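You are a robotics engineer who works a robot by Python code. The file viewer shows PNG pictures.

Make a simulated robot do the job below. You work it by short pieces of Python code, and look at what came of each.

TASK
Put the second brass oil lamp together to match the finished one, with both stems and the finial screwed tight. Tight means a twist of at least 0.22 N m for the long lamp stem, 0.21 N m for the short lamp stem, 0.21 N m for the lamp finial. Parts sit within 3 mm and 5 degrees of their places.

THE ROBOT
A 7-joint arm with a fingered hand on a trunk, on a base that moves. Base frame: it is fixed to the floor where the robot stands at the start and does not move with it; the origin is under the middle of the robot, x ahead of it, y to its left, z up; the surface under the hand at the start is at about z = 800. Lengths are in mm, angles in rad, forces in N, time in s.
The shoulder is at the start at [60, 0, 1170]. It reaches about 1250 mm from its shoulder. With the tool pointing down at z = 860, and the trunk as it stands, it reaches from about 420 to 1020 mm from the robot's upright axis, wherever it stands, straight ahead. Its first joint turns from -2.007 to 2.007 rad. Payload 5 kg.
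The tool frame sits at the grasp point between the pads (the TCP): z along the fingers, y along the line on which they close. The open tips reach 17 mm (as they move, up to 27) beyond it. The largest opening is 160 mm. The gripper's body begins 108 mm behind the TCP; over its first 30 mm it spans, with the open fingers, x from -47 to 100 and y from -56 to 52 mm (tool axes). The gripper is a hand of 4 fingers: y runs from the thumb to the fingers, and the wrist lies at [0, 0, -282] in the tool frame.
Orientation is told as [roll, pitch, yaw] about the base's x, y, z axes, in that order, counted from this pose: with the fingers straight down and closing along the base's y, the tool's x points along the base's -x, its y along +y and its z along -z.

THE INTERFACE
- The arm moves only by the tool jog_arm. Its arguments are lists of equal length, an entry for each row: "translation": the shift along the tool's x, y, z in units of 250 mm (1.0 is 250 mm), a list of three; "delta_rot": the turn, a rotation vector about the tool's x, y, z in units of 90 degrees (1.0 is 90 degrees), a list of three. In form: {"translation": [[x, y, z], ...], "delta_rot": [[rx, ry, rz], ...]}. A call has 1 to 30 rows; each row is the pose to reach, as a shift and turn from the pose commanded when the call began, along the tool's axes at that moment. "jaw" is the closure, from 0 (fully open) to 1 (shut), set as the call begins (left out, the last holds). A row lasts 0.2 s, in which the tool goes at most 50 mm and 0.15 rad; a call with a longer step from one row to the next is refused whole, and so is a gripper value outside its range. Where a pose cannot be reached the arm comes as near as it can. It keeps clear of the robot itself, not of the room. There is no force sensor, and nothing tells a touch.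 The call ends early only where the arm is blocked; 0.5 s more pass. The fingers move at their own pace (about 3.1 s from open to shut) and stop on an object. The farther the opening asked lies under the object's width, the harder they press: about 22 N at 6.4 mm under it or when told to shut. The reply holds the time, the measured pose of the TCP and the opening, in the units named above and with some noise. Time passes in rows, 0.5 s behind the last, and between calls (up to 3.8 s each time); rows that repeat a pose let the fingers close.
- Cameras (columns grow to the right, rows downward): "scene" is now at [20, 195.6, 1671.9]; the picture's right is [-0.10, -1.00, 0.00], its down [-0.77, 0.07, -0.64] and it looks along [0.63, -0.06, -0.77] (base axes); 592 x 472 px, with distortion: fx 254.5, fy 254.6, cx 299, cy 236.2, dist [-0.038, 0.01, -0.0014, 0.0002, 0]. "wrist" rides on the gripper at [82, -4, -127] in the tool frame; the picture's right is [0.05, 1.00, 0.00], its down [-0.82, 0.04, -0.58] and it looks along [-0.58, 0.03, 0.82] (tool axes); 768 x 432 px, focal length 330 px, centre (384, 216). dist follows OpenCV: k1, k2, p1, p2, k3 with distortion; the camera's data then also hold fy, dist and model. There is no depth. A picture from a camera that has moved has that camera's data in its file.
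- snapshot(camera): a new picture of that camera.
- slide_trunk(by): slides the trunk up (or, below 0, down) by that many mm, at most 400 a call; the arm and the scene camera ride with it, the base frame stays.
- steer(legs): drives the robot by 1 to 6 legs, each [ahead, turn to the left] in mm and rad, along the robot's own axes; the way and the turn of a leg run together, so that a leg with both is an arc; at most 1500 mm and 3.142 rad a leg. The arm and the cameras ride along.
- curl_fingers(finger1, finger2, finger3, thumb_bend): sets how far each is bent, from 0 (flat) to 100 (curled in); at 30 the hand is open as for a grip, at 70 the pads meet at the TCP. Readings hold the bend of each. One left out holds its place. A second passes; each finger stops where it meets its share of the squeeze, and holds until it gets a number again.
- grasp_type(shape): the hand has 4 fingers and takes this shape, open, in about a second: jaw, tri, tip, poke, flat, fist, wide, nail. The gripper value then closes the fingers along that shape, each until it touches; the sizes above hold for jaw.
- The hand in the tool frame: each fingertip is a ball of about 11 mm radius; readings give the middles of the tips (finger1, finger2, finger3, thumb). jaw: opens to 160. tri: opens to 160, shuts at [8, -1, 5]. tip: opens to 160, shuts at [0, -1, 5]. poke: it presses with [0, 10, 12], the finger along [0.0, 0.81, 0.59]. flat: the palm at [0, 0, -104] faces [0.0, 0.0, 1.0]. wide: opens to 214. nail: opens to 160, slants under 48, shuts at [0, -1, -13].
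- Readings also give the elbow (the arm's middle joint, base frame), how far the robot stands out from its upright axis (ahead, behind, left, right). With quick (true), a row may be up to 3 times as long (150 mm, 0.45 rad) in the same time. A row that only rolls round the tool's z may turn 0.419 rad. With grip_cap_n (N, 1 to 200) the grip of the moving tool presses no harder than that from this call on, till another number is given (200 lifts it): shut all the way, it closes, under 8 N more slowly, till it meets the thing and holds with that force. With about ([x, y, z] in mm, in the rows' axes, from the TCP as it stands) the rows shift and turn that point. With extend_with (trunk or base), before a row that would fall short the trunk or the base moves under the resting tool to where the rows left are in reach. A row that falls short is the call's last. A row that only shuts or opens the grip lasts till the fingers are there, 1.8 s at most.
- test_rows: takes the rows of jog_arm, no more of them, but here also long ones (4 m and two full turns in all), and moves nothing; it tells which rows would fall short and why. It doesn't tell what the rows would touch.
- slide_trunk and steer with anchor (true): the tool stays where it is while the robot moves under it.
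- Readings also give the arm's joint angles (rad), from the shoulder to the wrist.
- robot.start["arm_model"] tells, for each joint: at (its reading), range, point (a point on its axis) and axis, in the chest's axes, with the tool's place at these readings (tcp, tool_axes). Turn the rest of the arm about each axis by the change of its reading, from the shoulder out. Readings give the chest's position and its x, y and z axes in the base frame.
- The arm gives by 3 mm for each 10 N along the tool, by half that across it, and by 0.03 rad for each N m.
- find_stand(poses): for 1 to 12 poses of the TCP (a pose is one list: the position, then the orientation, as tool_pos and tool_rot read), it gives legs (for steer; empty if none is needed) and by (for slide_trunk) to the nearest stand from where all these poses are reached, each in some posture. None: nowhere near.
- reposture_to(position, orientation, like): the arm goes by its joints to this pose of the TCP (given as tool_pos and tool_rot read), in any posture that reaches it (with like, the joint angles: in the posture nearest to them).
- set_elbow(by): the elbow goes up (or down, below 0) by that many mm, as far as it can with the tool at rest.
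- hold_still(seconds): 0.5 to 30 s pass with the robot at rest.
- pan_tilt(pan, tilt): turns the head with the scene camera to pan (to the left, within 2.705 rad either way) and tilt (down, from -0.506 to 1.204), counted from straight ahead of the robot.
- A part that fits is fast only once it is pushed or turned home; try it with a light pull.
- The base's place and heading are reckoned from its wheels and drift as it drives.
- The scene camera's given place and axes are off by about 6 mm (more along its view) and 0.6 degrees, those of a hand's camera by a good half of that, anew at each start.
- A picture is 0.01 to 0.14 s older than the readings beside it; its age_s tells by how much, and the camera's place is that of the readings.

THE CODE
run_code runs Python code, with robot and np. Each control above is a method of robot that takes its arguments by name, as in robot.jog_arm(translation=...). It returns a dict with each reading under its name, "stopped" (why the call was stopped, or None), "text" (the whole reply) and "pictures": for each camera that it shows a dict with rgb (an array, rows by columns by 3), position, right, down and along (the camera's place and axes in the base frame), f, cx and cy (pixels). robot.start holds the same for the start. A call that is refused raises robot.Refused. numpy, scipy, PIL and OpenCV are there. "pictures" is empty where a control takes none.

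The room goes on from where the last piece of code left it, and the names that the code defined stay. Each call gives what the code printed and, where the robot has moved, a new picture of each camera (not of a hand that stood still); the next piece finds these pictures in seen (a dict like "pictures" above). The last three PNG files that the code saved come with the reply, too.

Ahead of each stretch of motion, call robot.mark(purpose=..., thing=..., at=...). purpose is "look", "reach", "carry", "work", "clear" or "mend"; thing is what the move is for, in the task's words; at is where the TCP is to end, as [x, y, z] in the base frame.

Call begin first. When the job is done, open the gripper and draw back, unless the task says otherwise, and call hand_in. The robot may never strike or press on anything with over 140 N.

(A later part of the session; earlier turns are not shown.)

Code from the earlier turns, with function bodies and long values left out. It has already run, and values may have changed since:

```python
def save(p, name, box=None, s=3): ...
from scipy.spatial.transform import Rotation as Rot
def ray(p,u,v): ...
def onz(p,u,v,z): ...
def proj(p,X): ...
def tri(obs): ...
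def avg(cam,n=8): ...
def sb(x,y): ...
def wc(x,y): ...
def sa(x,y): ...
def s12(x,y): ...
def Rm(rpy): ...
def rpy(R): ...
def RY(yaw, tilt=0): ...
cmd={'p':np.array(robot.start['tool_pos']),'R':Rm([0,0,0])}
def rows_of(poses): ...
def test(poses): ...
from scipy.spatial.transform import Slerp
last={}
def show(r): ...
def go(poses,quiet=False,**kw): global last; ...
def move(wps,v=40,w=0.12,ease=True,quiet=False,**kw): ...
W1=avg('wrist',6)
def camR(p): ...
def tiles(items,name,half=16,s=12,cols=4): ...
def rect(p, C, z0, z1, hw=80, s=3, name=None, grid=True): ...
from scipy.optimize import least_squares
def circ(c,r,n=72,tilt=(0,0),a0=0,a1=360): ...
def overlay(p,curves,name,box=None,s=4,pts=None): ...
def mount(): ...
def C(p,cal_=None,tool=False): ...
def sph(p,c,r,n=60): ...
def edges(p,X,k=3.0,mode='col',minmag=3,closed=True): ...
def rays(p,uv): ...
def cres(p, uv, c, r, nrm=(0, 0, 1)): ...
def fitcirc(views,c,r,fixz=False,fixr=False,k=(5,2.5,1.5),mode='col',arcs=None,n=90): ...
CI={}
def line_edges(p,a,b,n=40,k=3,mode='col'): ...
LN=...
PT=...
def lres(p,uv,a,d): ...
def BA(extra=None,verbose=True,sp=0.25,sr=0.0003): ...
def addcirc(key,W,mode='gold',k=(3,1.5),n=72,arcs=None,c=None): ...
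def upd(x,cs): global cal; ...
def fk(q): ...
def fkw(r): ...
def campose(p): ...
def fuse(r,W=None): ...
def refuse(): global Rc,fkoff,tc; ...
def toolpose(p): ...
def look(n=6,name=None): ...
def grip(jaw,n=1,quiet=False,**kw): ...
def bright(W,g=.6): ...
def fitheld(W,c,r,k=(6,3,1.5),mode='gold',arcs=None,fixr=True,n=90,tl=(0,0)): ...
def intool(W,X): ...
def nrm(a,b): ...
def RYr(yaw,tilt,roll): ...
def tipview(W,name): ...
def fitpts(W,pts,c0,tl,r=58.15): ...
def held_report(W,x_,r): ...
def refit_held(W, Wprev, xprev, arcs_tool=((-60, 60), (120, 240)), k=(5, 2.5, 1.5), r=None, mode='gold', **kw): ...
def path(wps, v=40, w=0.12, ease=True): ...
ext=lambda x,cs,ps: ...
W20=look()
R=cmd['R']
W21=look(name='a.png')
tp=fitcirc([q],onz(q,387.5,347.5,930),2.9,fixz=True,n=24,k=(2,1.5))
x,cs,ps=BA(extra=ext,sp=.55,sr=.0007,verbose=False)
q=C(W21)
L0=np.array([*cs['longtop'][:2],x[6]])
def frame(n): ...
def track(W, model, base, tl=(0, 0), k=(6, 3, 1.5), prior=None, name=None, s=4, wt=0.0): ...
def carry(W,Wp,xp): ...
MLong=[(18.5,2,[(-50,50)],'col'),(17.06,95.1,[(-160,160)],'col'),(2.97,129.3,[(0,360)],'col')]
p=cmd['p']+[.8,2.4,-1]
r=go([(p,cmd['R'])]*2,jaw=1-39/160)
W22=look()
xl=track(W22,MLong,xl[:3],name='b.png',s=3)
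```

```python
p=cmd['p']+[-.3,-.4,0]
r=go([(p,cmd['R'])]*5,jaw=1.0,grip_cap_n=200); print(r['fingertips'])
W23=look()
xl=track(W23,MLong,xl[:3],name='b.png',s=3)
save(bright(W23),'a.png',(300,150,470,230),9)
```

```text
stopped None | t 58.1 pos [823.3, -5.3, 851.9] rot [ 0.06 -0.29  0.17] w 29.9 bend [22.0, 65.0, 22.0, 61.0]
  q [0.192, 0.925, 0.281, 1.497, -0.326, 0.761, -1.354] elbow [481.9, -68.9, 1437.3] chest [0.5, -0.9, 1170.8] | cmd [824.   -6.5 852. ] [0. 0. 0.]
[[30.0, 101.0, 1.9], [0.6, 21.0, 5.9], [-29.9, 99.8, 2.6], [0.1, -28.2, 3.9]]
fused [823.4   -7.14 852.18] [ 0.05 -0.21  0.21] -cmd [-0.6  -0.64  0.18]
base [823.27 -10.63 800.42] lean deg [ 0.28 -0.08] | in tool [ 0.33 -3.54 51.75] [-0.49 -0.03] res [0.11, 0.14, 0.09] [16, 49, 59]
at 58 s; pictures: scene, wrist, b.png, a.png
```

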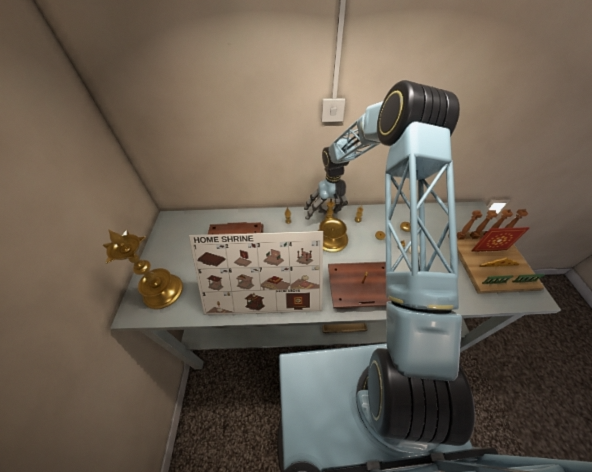

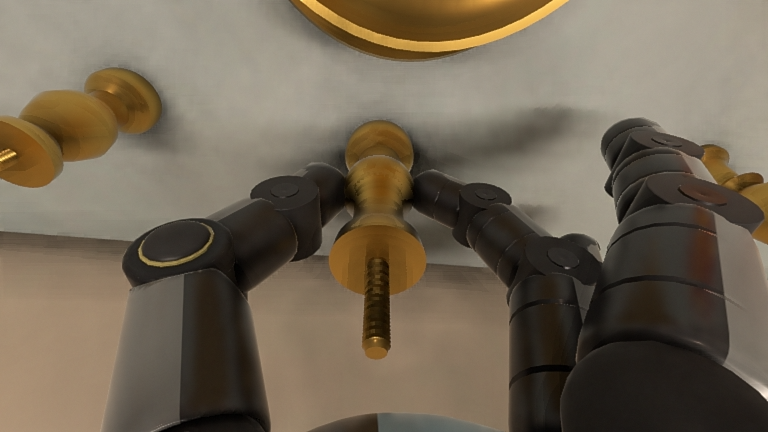

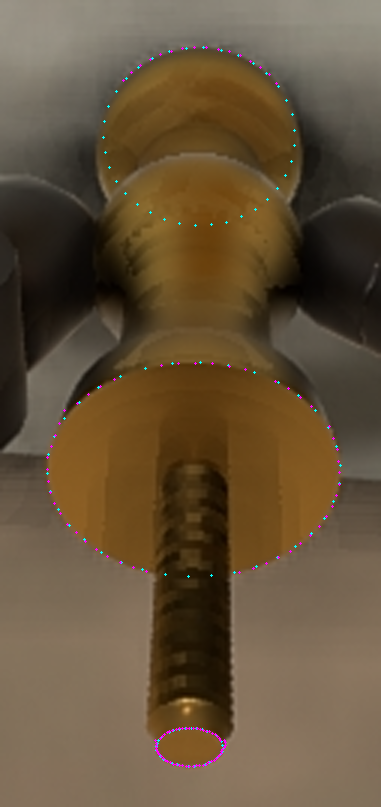

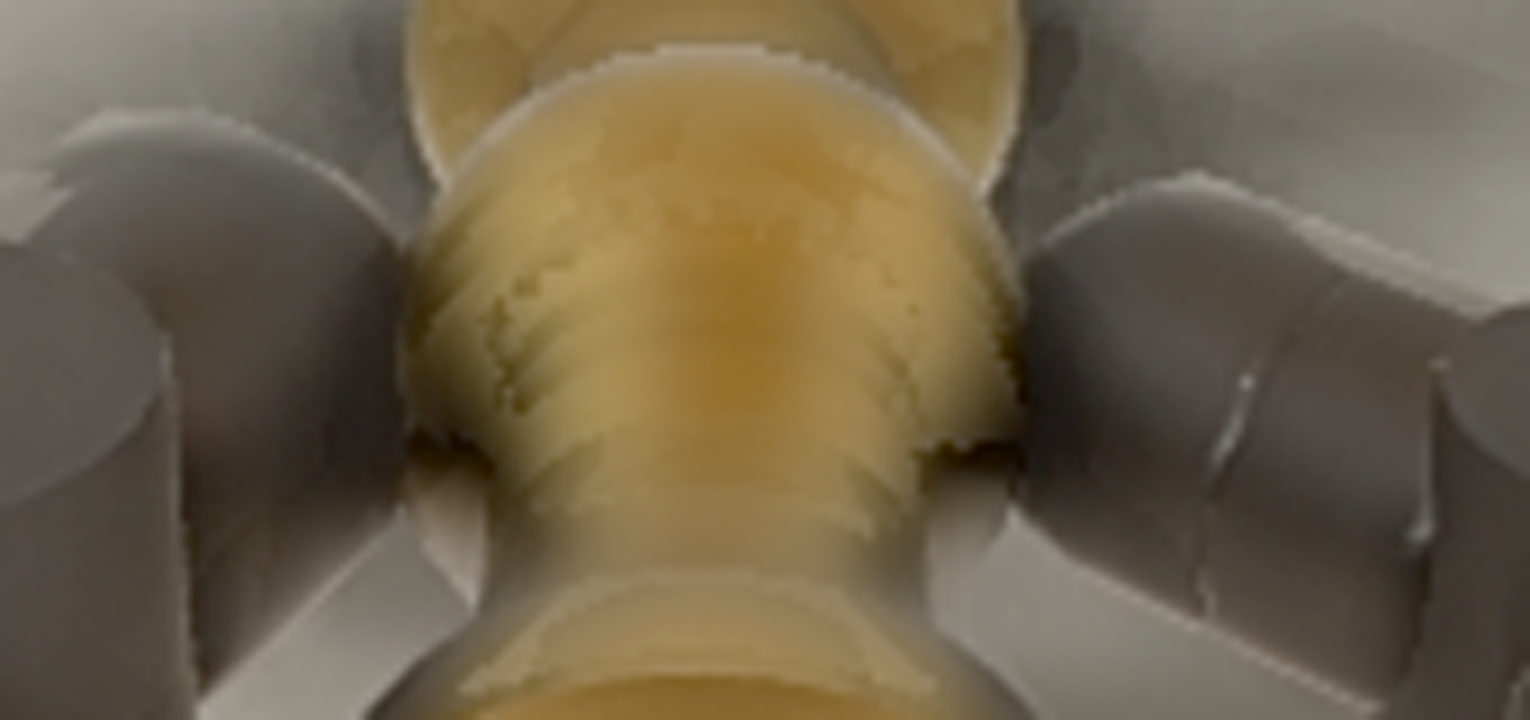

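```python
cmd['yaw']=0
robot.mark(purpose='carry',thing='long lamp stem',at=[700,0,930])
wps=[([824,-6.5,885],4,0),([800,-5,935],32,0),([728,0,945],88,0)]
poses,y=path(wps,v=25,w=.13); t=test(poses)['text']; print(len(poses),t)
if t.startswith('every'):
    r=move(wps,v=25,w=.13); print(r['fingertips'])
    W24=look(name='a.png')
    xl=track(W24,MLong,*carry(W24,W23,xl),name='b.png',s=3)
```

```text
14 every row is in reach
fingertips at the last pose, as now bent (base frame): [[626.0, -26.0, 943.0], [706.0, 1.0, 939.0], [628.0, 34.0, 943.0], [756.0, 0.0, 941.0]]
stopped None | t 61.4 pos [728.6, 0.9, 944.2] rot [ 0.11  0.11 88.12] w 29.8 bend [27.0, 65.0, 27.0, 61.0]
  q [0.494, 0.754, 0.682, 1.785, -0.627, 0.833, -2.611] elbow [395.0, -148.9, 1513.1] chest [1.6, 0.8, 1171.4] | cmd [728.   0. 945.] [ 0.  0. 88.]
[[30.4, 95.8, 6.0], [0.6, 21.0, 5.9], [-30.6, 95.2, 5.5], [0.1, -28.2, 3.9]]
fused [728.52  -0.02 944.79] [ 0.09  0.16 88.05] -cmd [ 0.52 -0.02 -0.21]
base [731.39  -0.73 892.97] lean deg [0.86 0.62] | in tool [ 0.48 -2.96 51.82] [-0.49 -0.75] res [0.13, 0.17, 0.24] [15, 49, 54]
at 61 s; pictures: scene, wrist, a.png, b.png
```

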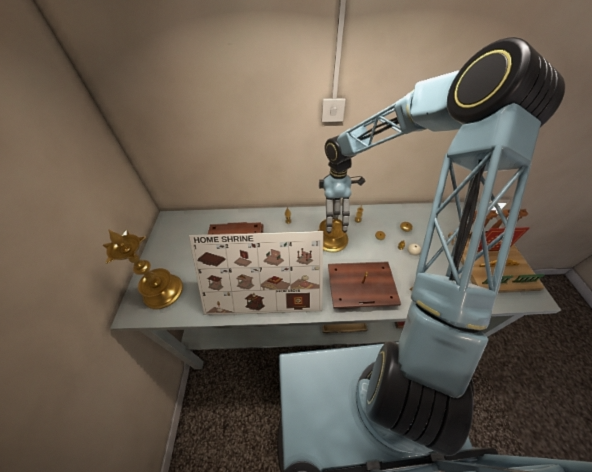

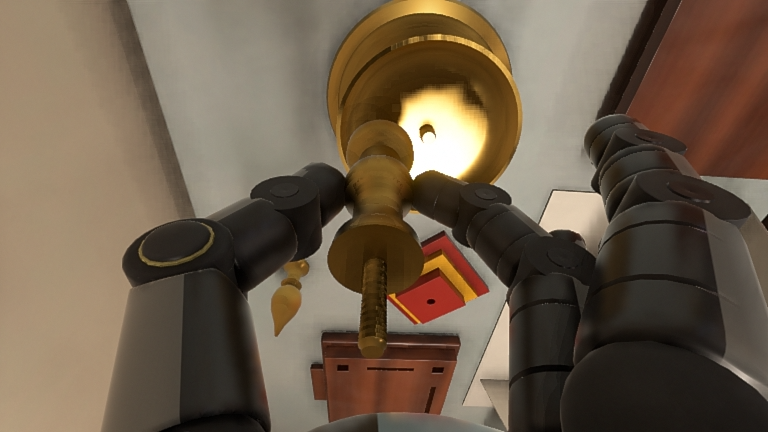

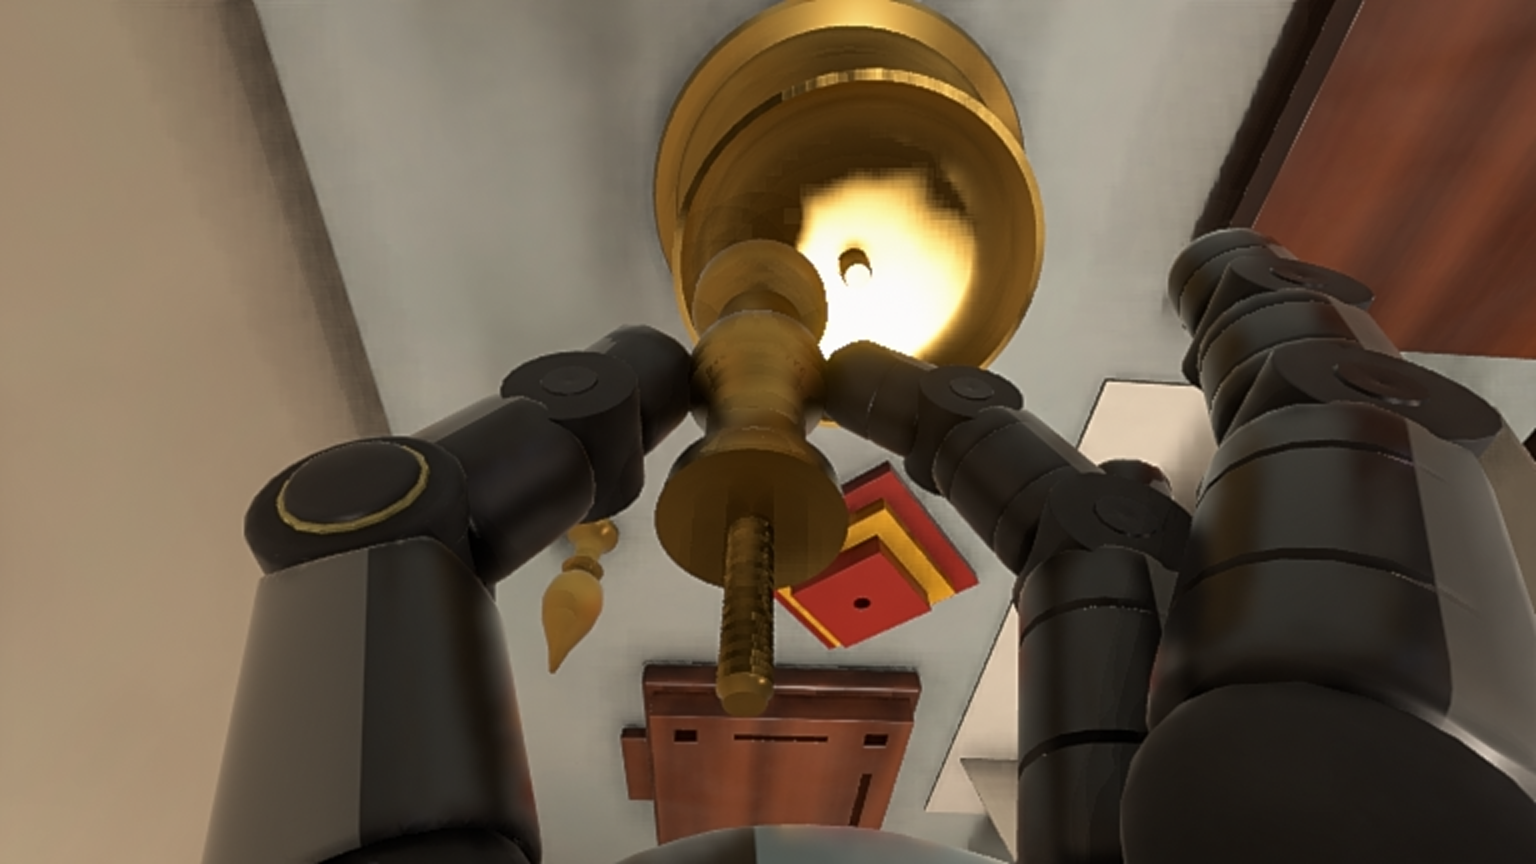

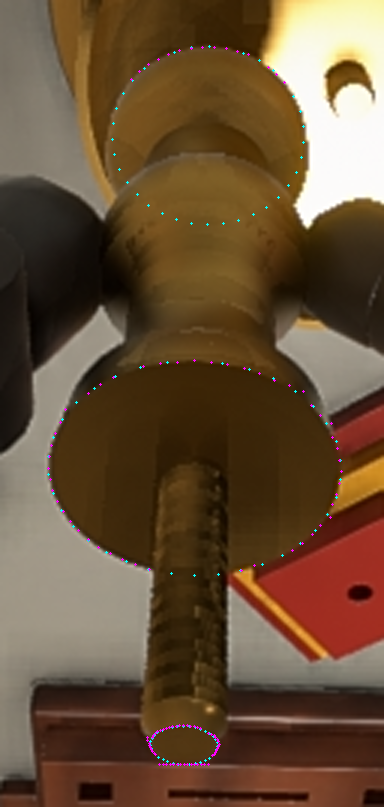

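```python
q=C(W24)
for k in ('footstud','redhole','cardcorner','red1'): print(k,proj(q,ps[k]))
tiles([(W24,(428.5,136.5)),(W24,(430.7,301.2)),(W24,(552,190)),(W24,(443.5,231.5)),(W20,(381.2,193.6)),(W24,(276.5,336)),(W1,(448,275.5)),(W20,(358,393))],'a.png')
```

```text
footstud [[429.99 137.07]]
redhole [[431.28 301.32]]
cardcorner [[554.07 190.27]]
red1 [[444.04 229.1 ]]
at 61 s; pictures: a.png
```

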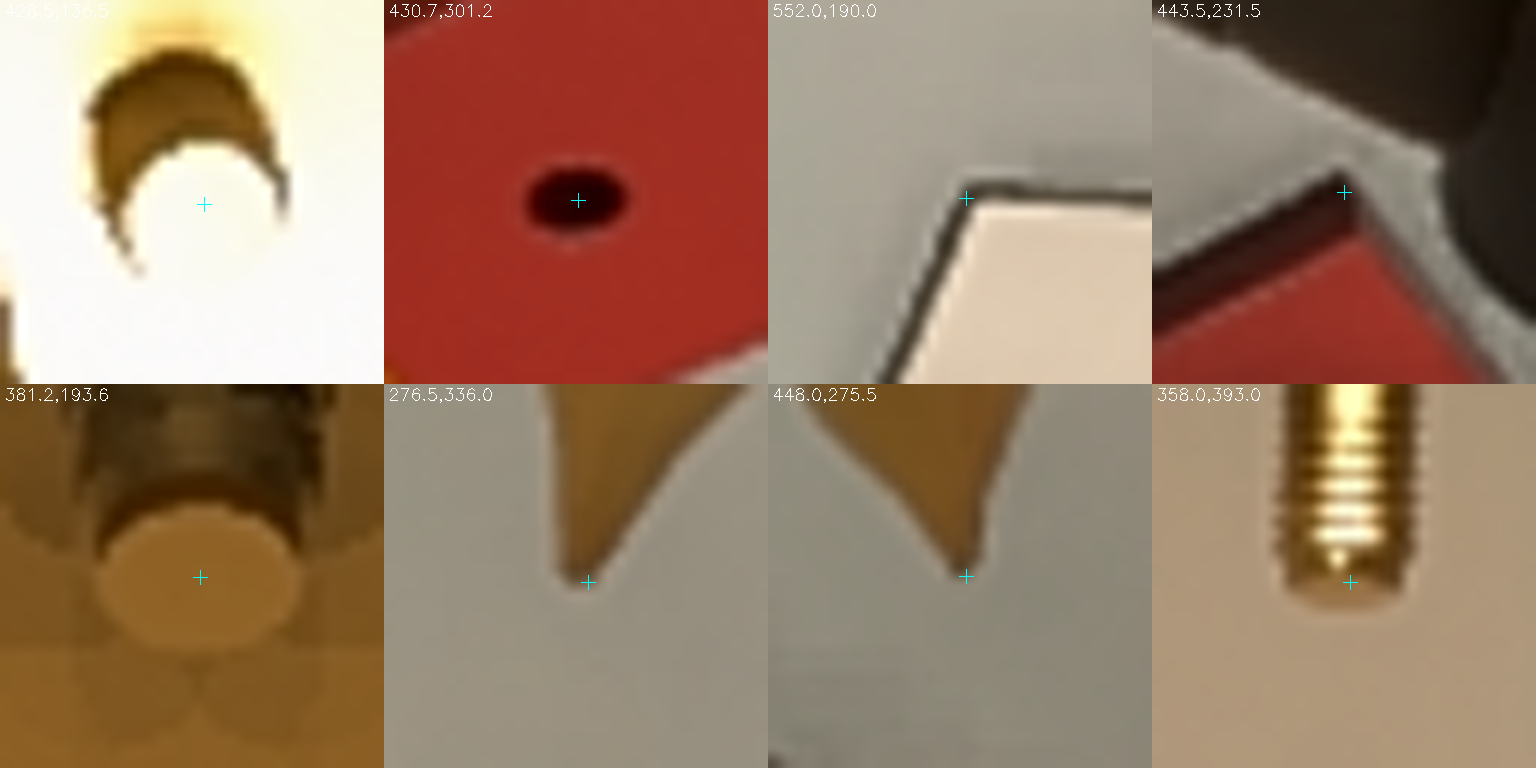

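```python
PT['footstud']+= [(W24,428.3,137.4),(W20,381.1,193.7)]
PT['redhole'].append((W24,430.5,301.2)); PT['cardcorner'].append((W24,552.4,190.4)); PT['red1'].append((W24,443.4,229.4))
PT['longtip'].append((W20,357.6,394.0))
PT['fintip']=[(W24,275.8,335.6),(W1,447.9,275.0)]
LN['back'].append((W24,line_edges(W24,(130,6),(191,205))))
LN['back'].append((W20,line_edges(W20,(5,267),(45,269),12))); LN['back'].append((W20,line_edges(W20,(215,276),(335,281),25))); LN['back'].append((W20,line_edges(W20,(390,284),(530,292),25)))
CI['dish2']=(np.array([699.9,-1.1,874.0,58.2]),[])
print(addcirc('dish2',W24,mode='col',arcs=[(-250,-60)],k=(4,1.5)))
print(addcirc('footrim',W24,arcs=[(-70,5),(-150,-115)],k=(3,1.5)))
x,cs,ps=BA(extra=lambda x,cs,ps: np.r_[(x[6]-801.2)/.6,(cs['dish2'][3]-cs['dishrim'][3])/.1],sp=.55,sr=.0007); upd(x,cs)
ext=lambda x,cs,ps: np.r_[(x[6]-801.2)/.6,(cs['dish2'][3]-cs['dishrim'][3])/.1]
xl=track(W24,MLong,xl[:3],xl[3:5])
q=C(W24); st=onz(q,428.3,137.4,ps['footstud'][2]); print('stud here',st)
overlay(q,[circ(cs['dish2'][:3],cs['dish2'][3]),circ(cs['footrim'][:3],cs['footrim'][3])],'a.png',s=4,pts=np.vstack([CI['dish2'][1][-1][1],CI['footrim'][1][-1][1]]))
```

```text
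(array([700.94,  -0.43, 874.  ,  57.96]), 0.09073053823984106)
(array([700.76,  -1.01, 805.84,  73.21]), 0.08126009571603181)
cal [-2.38 -1.24 -1.55] [-0.29  0.14  0.17] sd [0.53 0.53 0.99] [0.05 0.04 0.06] table [800.47 909.63   0.05 807.5    0.  ] 0.8005753870092294 cost 179.99441892882948
  dishrim [781.99 689.16 814.29  58.17]
  dishhole [781.63 689.03 801.97   4.95]
  footrim [700.01  -0.68 805.68  73.21]
  foottop [699.98  -0.77 859.66  24.51]
  longtop [822.74 -10.09 895.59  17.05]
  shorttop [ 800.47 -142.25  868.14   13.87]
  dish2 [699.96   0.17 873.12  58.17]
  footstud [700.05  -0.62 874.6 ]
  longtip [822.75 -10.07 929.77]
  shorttip [ 800.49 -142.23  894.36]
  redhole [674.38 201.13 834.14]
  cardcorner [565.6   79.36 802.64]
  red1 [663.88 128.53 800.64]
  fintip [823.14 181.77 890.94]
{'dishrim0': 0.7, 'dishrim1': 0.44, 'dishrim2': 0.41, 'dishhole0': 0.57, 'dishhole1': 0.51, 'dishhole2': 0.48, 'footrim3': 0.27, 'footrim4': 0.24, 'footrim5': 1.62, 'footrim6': 0.75, 'footrim7': 0.32, 'foottop3': 0.72, 'foottop4': 0.49, 'foottop5': 0.57, 'longtop3': 0.72, 'longtop4': 0.89, 'longtop8': 0.36, 'shorttop3': 0.74, 'shorttop4': 0.97, 'dish27': 0.48, 'footstud3': 0.24, 'footstud4': 0.97, 'footstud5': 0.6, 'footstud7': 0.26, 'footstud9': 0.18, 'longtip3': 0.83, 'longtip4': 0.65, 'longtip6': 0.38, 'longtip8': 0.19, 'longtip9': 0.21, 'shorttip3': 0.13, 'shorttip4': 0.18, 'redhole3': 0.79, 'redhole4': 0.33, 'redhole6': 0.13, 'redhole7': 0.22, 'cardcorner3': 0.18, 'cardcorner4': 0.48, 'cardcorner7': 0.33, 'red13': 0.41, 'red14': 0.05, 'red17': 0.41, 'fintip7': 0.18, 'fintip4': 0.27, 'back0': 0.24, 'back1': 0.13, 'back2': 0.06, 'back3': 0.07, 'back4': 0.06, 'back5': 0.16, 'back6': 0.05, 'back7': 0.11, 'back8': 0.06, 'back9': 0.09, 'back10': 0.14, 'back11': 0.3, 'back12':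 0.2, 'back13': 0.2, 'back14': 0.2, 'back15': 0.63, 'back16': 0.24, 'back17': 0.13, 'back18': 0.32, 'back19': 0.18, 'back20': 0.19, 'left0': 0.23, 'left1': 0.22, 'left2': 0.17, 'left3': 0.19, 'coax': 0.85, 'prior': 0.6, 'extra': 0.86}
[[-0.2   0.96  0.58  0.03 -0.05  0.18]
 [-0.45 -0.35  0.69 -0.14  0.28  0.22]
 [ 0.3  -0.46 -0.55  0.24 -0.12 -0.03]
 [-1.54  0.37  0.03  0.26  0.43  0.8 ]
 [ 0.39 -1.36  0.91 -0.17 -0.41 -0.8 ]
 [ 1.51 -0.02  0.05 -0.07  0.36 -0.08]
 [ 2.   -0.38 -0.11  0.45 -0.24 -0.54]
 [-0.35 -0.01  0.14  0.17 -0.05 -0.08]
 [-1.68  0.47 -0.76  0.08  0.12  0.02]
 [ 0.23  0.64  0.02 -0.28 -0.19  0.24]]
base [730.73  -0.47 892.91] lean deg [0.81 0.62] | in tool [ 0.23 -2.3  51.88] [-0.49 -0.71] res [0.14, 0.16, 0.25] [15, 49, 53]
stud here [700.3   -0.64 874.6 ]
at 61 s; pictures: a.png
```

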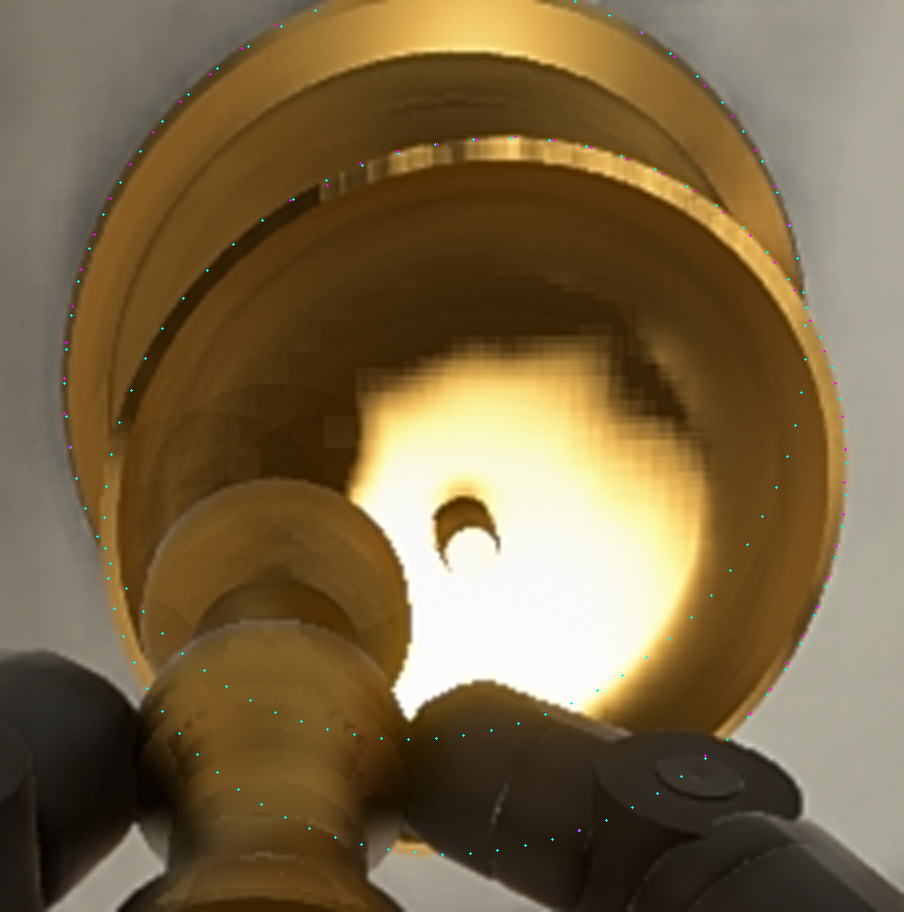

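```python
def Rz(d): return Rot.from_euler('z',d,degrees=True).as_matrix()
def align(W,xp,target,bias=(0,0),frac=1.0):
    # commanded pose that stands the held part upright with its base at target (as seen in view W)
    n=nrm(*xp[3:5])-W['Rt']@np.array([np.radians(bias[0]),np.radians(bias[1]),0]); 
    Rk=Rot.from_rotvec(np.r_[-frame(n)*frac,0]).as_matrix()
    Pn=np.array(target)-Rk@(xp[:3]-W['P'])
    return cmd['p']+(Pn-W['P']), Rk@cmd['R']
def lin(p1,R1,fr):
    sl=Slerp([0,1],Rot.from_matrix([cmd['R'],R1])); return [(cmd['p']+(np.array(p1)-cmd['p'])*f,sl(f).as_matrix()) for f in fr]
p1,R1=align(W24,xl,[st[0],st[1],877.0],bias=(-.25,0))
poses=lin(p1,R1,[.2,.55,.85,1,1]); 
for i,dz in enumerate([2,6,7,3.5,0]): poses[i]=(poses[i][0]+[0,0,dz],poses[i][1])
r=go(poses)
def dishloc(W,c=None,arcs=((-100,100),),name=None,k=(4,2,1.5)):
    q=C(W); c=DISH if c is None else c; d=q['position']-c; a=np.degrees(np.arctan2(d[1],d[0]))
    x_,E,m=fitcirc([q],c,58.17,fixr=True,arcs=[[(a+a0,a+a1) for a0,a1 in arcs]],k=k)
    if name: overlay(q,[circ(x_[:3],58.17)],name,s=4,pts=E[0])
    return x_[:3],m
DISH=np.array([700,0,873.3])
d24=dishloc(W24,arcs=((-160,30),)); print(d24)
W25=look()
xl=track(W25,MLong,*carry(W25,W24,xl))
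d25=dishloc(W25,name='a.png'); print(d25)
```

```text
stopped None | t 62.9 pos [694.9, 0.4, 929.4] rot [-0.74 -0.34 87.72] w 29.8 bend [27.0, 65.0, 27.0, 61.0]
  q [0.511, 0.723, 0.672, 1.89, -0.648, 0.742, -2.574] elbow [384.3, -149.4, 1522.9] chest [1.2, 0.9, 1171.4] | cmd [696.84  -0.51 929.06] [-0.79 -0.4  88.  ]
(array([700.27,   0.12, 873.33]), 0.07255611665365988)
fused [696.26   0.38 929.9 ] [-0.79 -0.31 87.79] -cmd [-0.57  0.89  0.84]
base [699.23   0.41 877.88] lean deg [0.   0.22] | in tool [ 0.14 -2.25 52.05] [-0.53 -0.78] res [0.12, 0.16, 0.12] [15, 50, 55]
(array([700.28,   0.64, 874.02]), 0.10062407861137276)
at 63 s; pictures: scene, wrist, a.png
```

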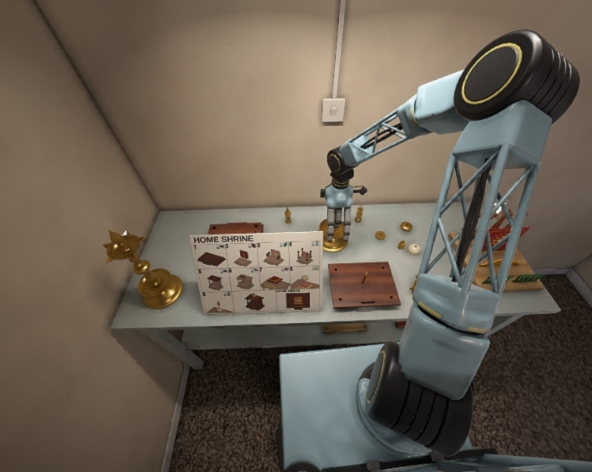

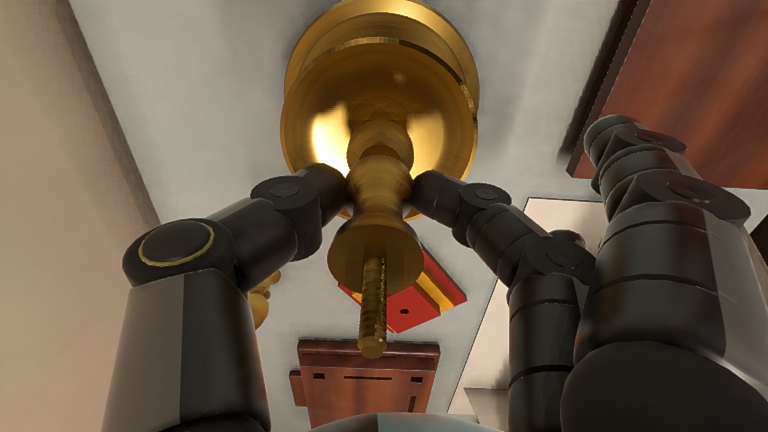

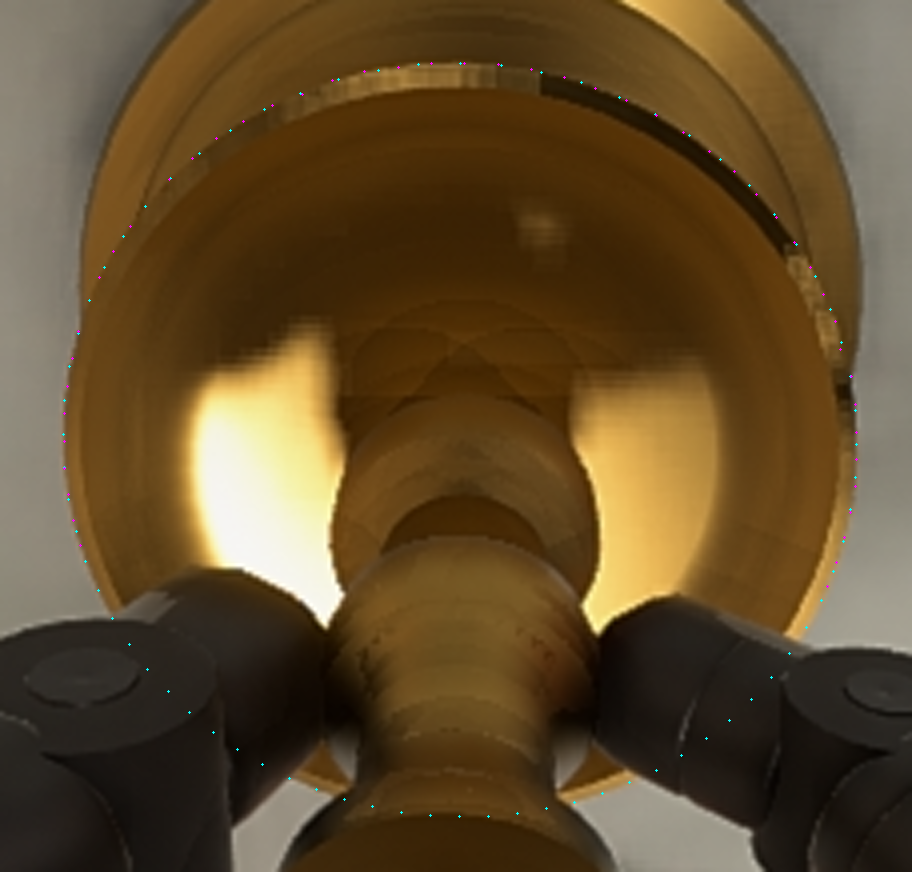

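```python
p=cmd['p']+[1.05,-.5,0]
r=go([(p+[0,0,z],cmd['R']) for z in (0,-1.5,-3.5,-5.5,-7)]); print(r['fingertips'])
W26=look()
xl=track(W26,MLong,*carry(W26,W25,xl),name='b.png',s=3)
d=dishloc(W26)[0]; print(d,'base-dish',xl[:3]-d)
```

```text
stopped None | t 64.4 pos [695.9, -1.4, 922.3] rot [-0.97 -0.46 87.89] w 29.7 bend [27.0, 65.0, 27.0, 61.0]
  q [0.506, 0.733, 0.665, 1.89, -0.656, 0.731, -2.571] elbow [389.6, -150.5, 1518.8] chest [1.4, 1.0, 1171.4] | cmd [697.89  -1.01 922.06] [-0.79 -0.4  88.  ]
[[30.4, 95.8, 6.0], [0.3, 21.6, 6.4], [-30.6, 95.2, 5.5], [0.1, -28.2, 3.9]]
fused [697.09  -0.22 923.26] [-0.91 -0.36 87.93] -cmd [-0.79  0.79  1.2 ]
base [700.18   0.31 871.24] lean deg [-0.33 -0.35] | in tool [-0.31 -2.24 52.06] [ 0.01 -0.59] res [0.17, 0.17, 0.15] [13, 50, 50]
[700.68   0.89 874.35] base-dish [-0.49 -0.58 -3.11]
at 64 s; pictures: scene, wrist, b.png
```

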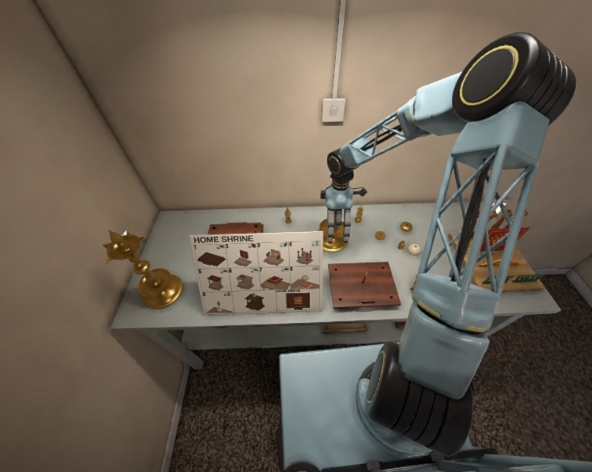

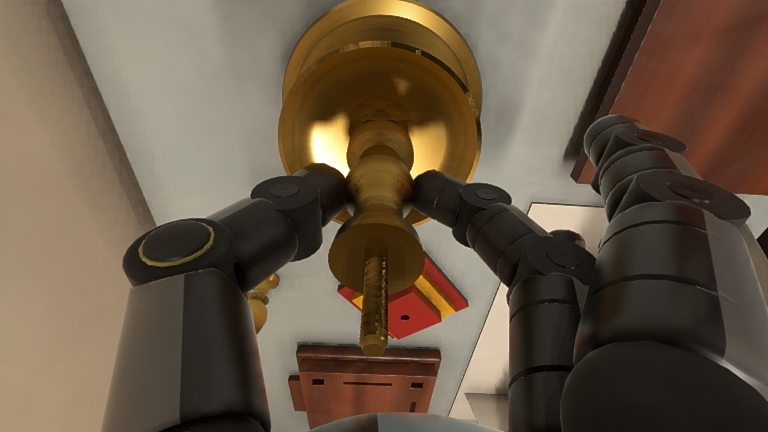

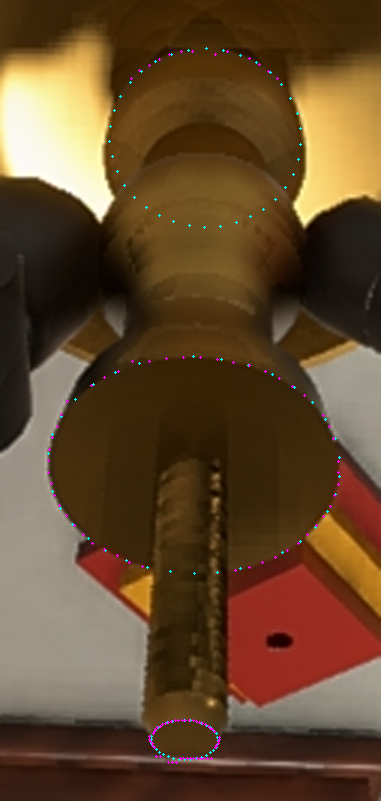

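```python
p=cmd['p'].copy()
r=go([(p+[0,0,z],cmd['R']) for z in (-1.5,-3)]); print(r['fingertips'])
W27=look()
xl=track(W27,MLong,*carry(W27,W26,xl))
d=dishloc(W27)[0]; print(d,'base-dish',xl[:3]-d)
print([l for l in r['text'].split('\n') if 'allow' in l])
```

```text
stopped None | t 64.9 pos [698.6, 0.0, 921.6] rot [-0.97 -0.46 87.89] w 29.4 bend [27.0, 65.0, 27.0, 61.0]
  q [0.504, 0.737, 0.661, 1.888, -0.658, 0.73, -2.569] elbow [386.4, -148.5, 1518.2] chest [1.1, 1.0, 1171.4] | cmd [697.89  -1.01 919.06] [-0.79 -0.4  88.  ]
[[30.4, 95.8, 6.0], [0.8, 21.6, 6.1], [-30.6, 95.2, 5.5], [0.1, -28.2, 3.9]]
fused [697.75  -0.12 921.33] [-0.85 -0.37 87.87] -cmd [-0.13  0.89  2.27]
base [700.43   0.04 869.53] lean deg [0.1  0.15] | in tool [ 0.08 -1.91 51.83] [-0.53 -0.94] res [0.19, 0.2, 0.18] [13, 51, 46]
[700.95   0.35 874.17] base-dish [-0.52 -0.31 -4.63]
["joints allow a turn about the tool's z of: [6.283, -0.698]"]
at 65 s; pictures: scene, wrist
```

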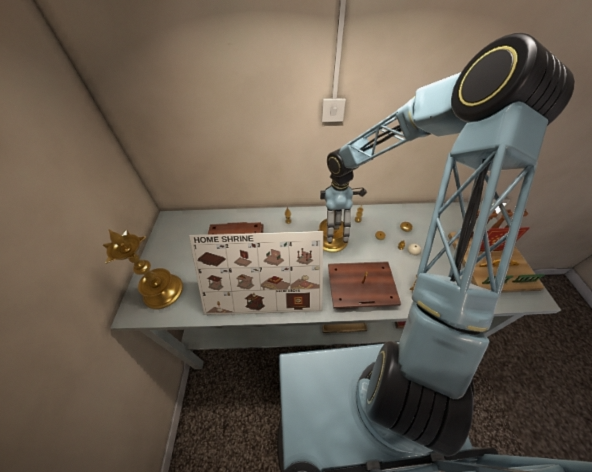

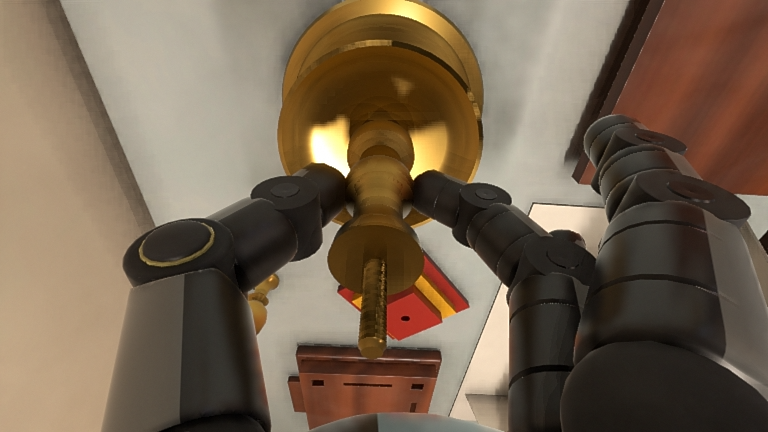

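```python
def turn(deg,off,dz=0.0,step=0.36,level=True,shift=(0,0),ramp=True,**kw):
    # turn the hand about the vertical through the tool point off; deg<0 is clockwise from above
    off=np.array(off,float); A=cmd['p']+cmd['R']@off
    e=np.degrees(rpy(cmd['R'])); y0=e[2]+360*np.round((cmd['yaw']-e[2])/360)
    n=int(np.ceil(abs(np.radians(deg))/step)); sp=np.ones(n)
    if ramp and n>2: sp=np.r_[.4,np.ones(n-1),.5]
    u=np.cumsum(sp)/sp.sum(); poses=[]
    for f in u:
        R=RY(y0+deg*f,0) if level else Rz(deg*f)@cmd['R']
        poses.append((A+np.array([shift[0],shift[1],dz])*f-R@off,R))
    r=go(poses,**kw); cmd['yaw']=y0+deg; return r
robot.mark(purpose='work',thing='long lamp stem',at=[698,0,918])
OFF=[-.3,-2.6,5]
try:
    r=turn(-178,OFF,dz=-.8,step=.3)
except robot.Refused as e:
    print('refused',e)
    r=turn(-178,OFF,dz=-.8,step=.14)
print(r['fingertips'])
W28=look(name='a.png')
xl=track(W28,MLong,*carry(W28,W27,xl))
d=dishloc(W28)[0]; print(d,'base-dish',xl[:3]-d)
```

```text
stopped None | t 67.7 pos [701.8, 0.2, 920.9] rot [ -0.17  -0.06 -90.18] w 29.0 bend [27.0, 65.0, 27.0, 61.0]
  q [-0.072, 0.642, -0.093, 1.861, 0.094, 0.646, -0.075] elbow [393.5, 22.9, 1545.5] chest [1.1, 1.1, 1171.4] | cmd [703.16  -0.47 918.3 ] [  0.   0. -90.]
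[[30.4, 95.8, 6.0], [0.3, 21.7, 4.9], [-30.6, 95.2, 5.5], [0.1, -28.2, 3.9]]
fused [702.15   0.18 920.75] [ -0.17   0.03 -90.18] -cmd [-1.01  0.64  2.45]
base [699.7   -0.06 868.52] lean deg [ 0.05 -0.28] | in tool [-0.27 -2.3  52.23] [-0.24 -0.11] res [0.1, 0.12, 0.14] [16, 51, 60]
[700.13  -0.17 874.1 ] base-dish [-0.42  0.11 -5.58]
at 68 s; pictures: scene, wrist, a.png
```

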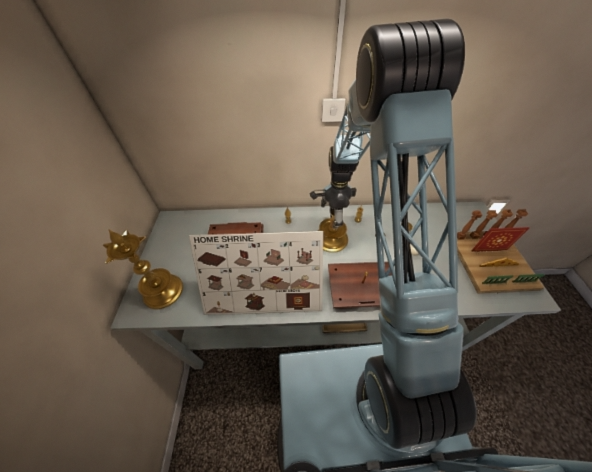

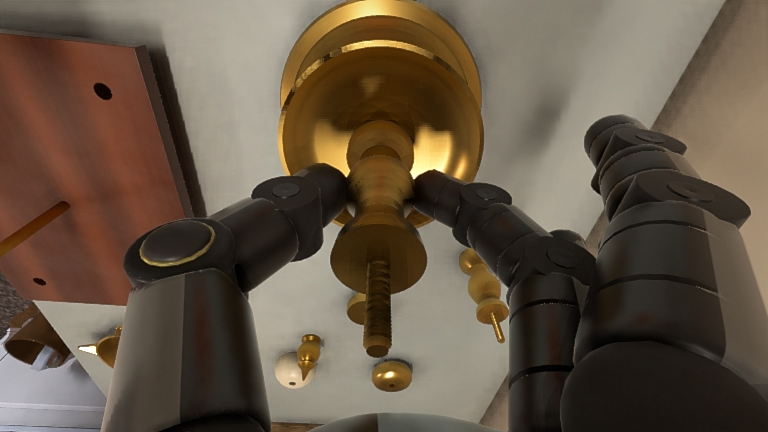

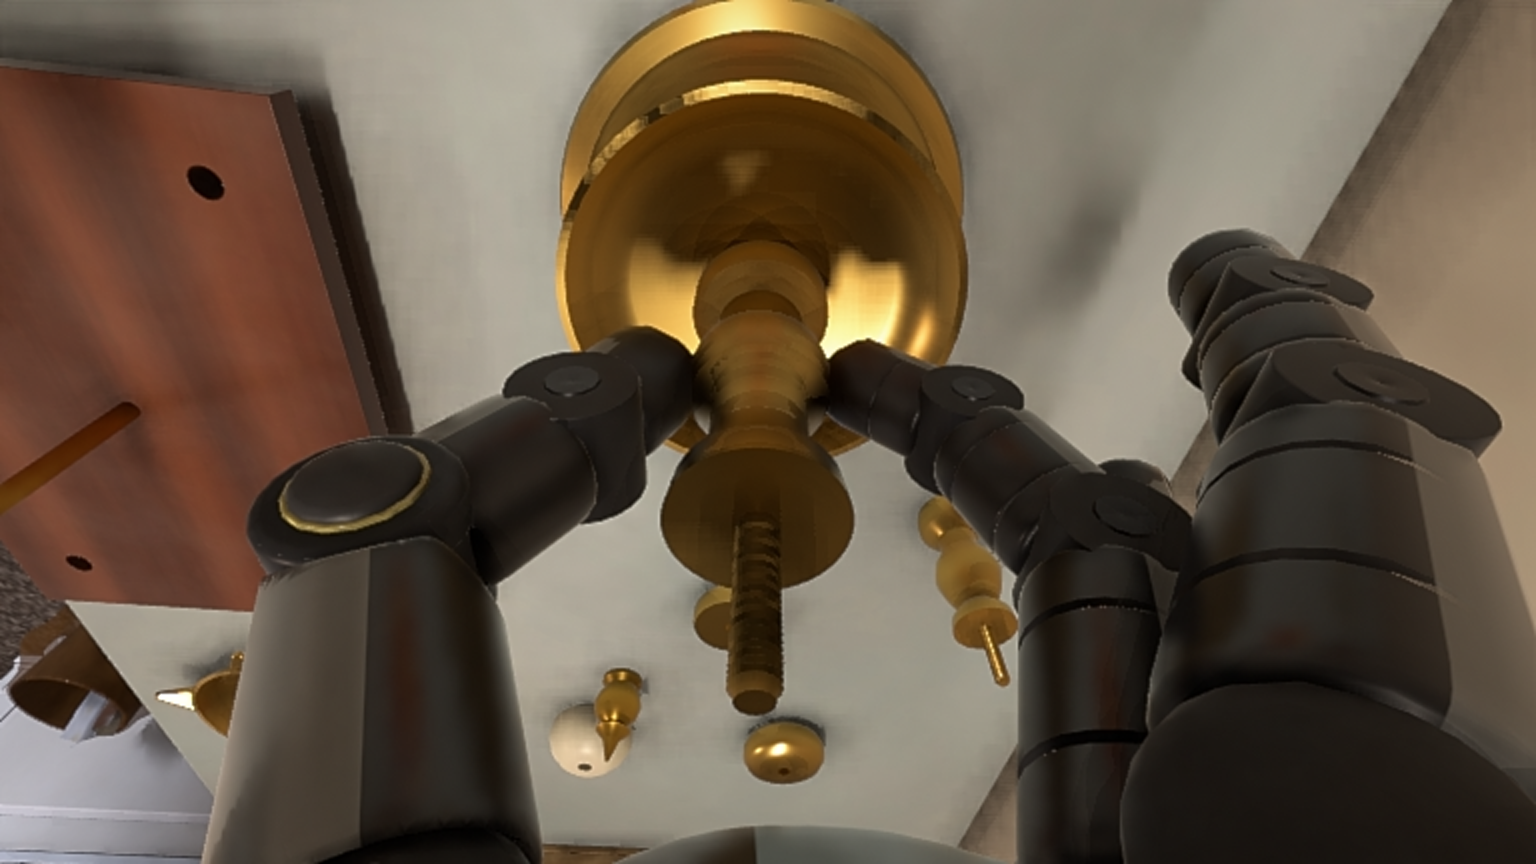

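```python
def allow(r):
    import re
    m=re.search(r"z of: \[([-\d.]+), ([-\d.]+)\]",r['text']); return np.degrees([float(m.group(1)),float(m.group(2))])
print(allow(last))
a=min(allow(last)[0]-12,200)
r=turn(-a,OFF,dz=-.9,step=.36)
print(a,allow(r),r['fingertips'])
W29=look(name='a.png')
xl=track(W29,MLong,*carry(W29,W28,xl))
d=dishloc(W29)[0]; print(d,'base-dish',xl[:3]-d)
```

```text
[ 220.02 -220.02]
stopped None | t 70.2 pos [698.3, 0.1, 919.0] rot [-0.23 -0.34 69.61] w 28.7 bend [27.0, 65.0, 27.0, 61.0]
  q [-0.658, 0.857, -0.906, 1.88, 0.899, 0.871, 2.782] elbow [392.0, 214.8, 1476.5] chest [1.1, 1.1, 1171.2] | cmd [698.02  -0.16 917.4 ] [ 0.  0. 70.]
200 [  20.   -359.99] [[30.4, 95.8, 6.0], [0.3, 21.7, 4.9], [-30.6, 95.2, 5.5], [-1.1, -28.4, 2.5]]
fused [698.19   0.46 920.13] [-0.17 -0.31 69.65] -cmd [0.17 0.62 2.74]
base [700.42   0.09 867.75] lean deg [0.14 0.24] | in tool [-0.15 -2.07 52.4 ] [-0.58 -0.22] res [0.13, 0.09, 0.11] [13, 50, 56]
[700.86   0.34 873.98] base-dish [-0.43 -0.25 -6.23]
at 70 s; pictures: scene, wrist, a.png
```

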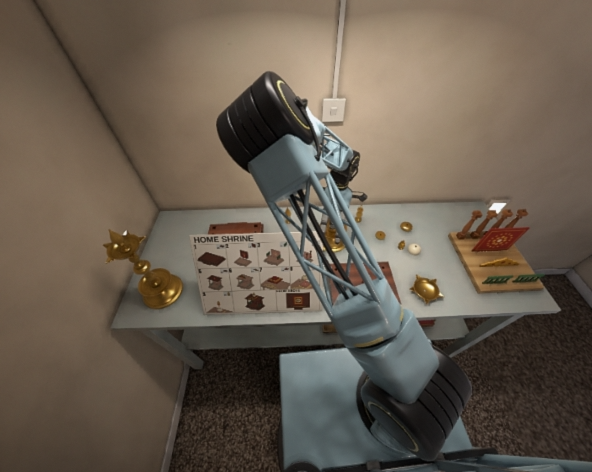

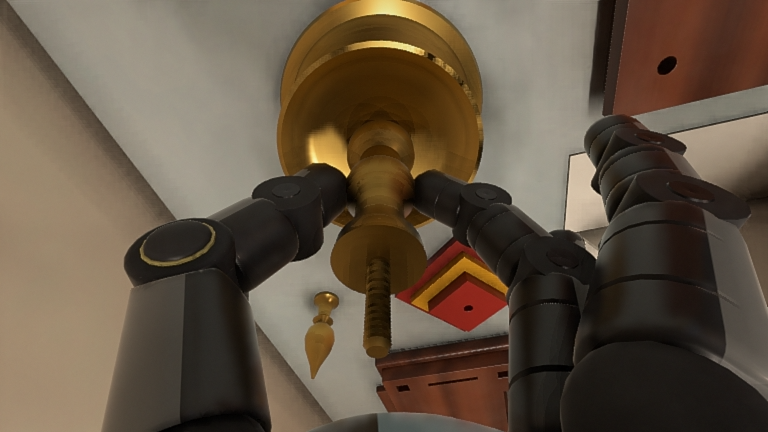

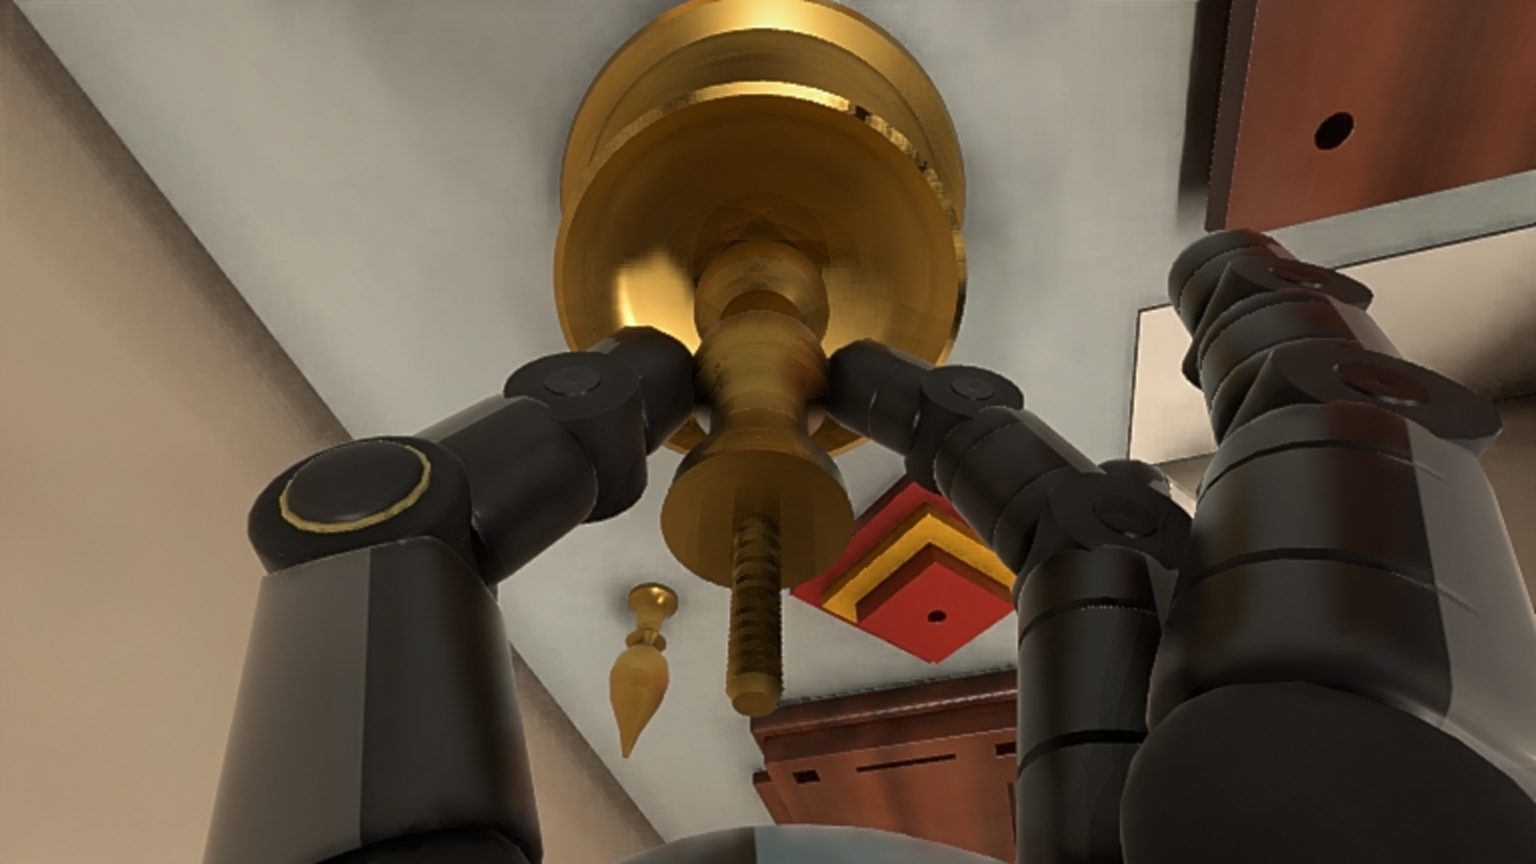

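```python
def turn_rows(deg,off,dz=0.0,step=0.36,A=None,y0=None):
    off=np.array(off,float)
    if A is None: A=cmd['p']+cmd['R']@off
    if y0 is None: y0=cmd['yaw']
    n=int(np.ceil(abs(np.radians(deg))/step)); sp=np.ones(n)
    if n>2: sp=np.r_[.4,np.ones(n-1),.5]
    u=np.cumsum(sp)/sp.sum()
    return [(A+np.array([0,0,dz])*f-RY(y0+deg*f)@off,RY(y0+deg*f)) for f in u]
def rewind(to_yaw,off,opening,dz=0.0,hold=3,quiet=True):
    deg=to_yaw-cmd['yaw']
    poses=[(cmd['p'],cmd['R'])]*hold+turn_rows(deg,off,dz,step=.38)
    r=go(poses,jaw=1-opening/160,quiet=quiet); cmd['yaw']=to_yaw; return r
def stroke(deg,off,dz,hold=6,step=.36,quiet=False,**kw):
    poses=[(cmd['p'],cmd['R'])]*hold+turn_rows(deg,off,dz,step)
    r=go(poses,quiet=quiet,**kw); cmd['yaw']+=deg; return r
def status(model,xp,Wp,name=None):
    W=look(); b=np.array([*xp[:3]]); xn=track(W,model,b+[0,0,-1],(0,0),name=name,s=3)
    d=dishloc(W)[0]; print('   dish',d,'base-dish',xn[:3]-d); return W,xn
print(cmd['yaw'])
r=rewind(100,OFF,46,dz=1.0,quiet=False); print(allow(r),r['fingertips'])
W30,xl=status(MLong,xl+[0,0,1,0,0],W29)
```

```text
-289.997262123113
stopped None | t 77.1 pos [696.6, -1.3, 918.4] rot [-0.29 -0.17 99.98] w 47.7 bend [2.0, 58.0, 3.0, 58.0]
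  q [0.538, 0.766, 0.712, 1.878, -0.707, 0.764, -2.747] elbow [392.3, -162.1, 1508.1] chest [1.2, 0.9, 1171.6] | cmd [698.06  -1.51 918.4 ] [  0.   0. 100.]
[359.99 -30.02] [[30.0, 124.6, -15.5], [0.3, 34.3, 6.5], [-30.0, 122.1, -13.2], [-0.5, -36.1, 4.1]]
fused [698.05  -1.71 918.55] [ -0.21  -0.2  100.02] -cmd [-0.   -0.19  0.15]
base [700.37  -0.24 868.06] lean deg [-0.16  0.27] | in tool [-0.87 -2.35 50.51] [-0.48 -0.1 ] res [0.13, 0.09, 0.3] [14, 50, 50]
   dish [700.53   0.03 874.6 ] base-dish [-0.16 -0.27 -6.54]
at 77 s; pictures: scene, wrist
```

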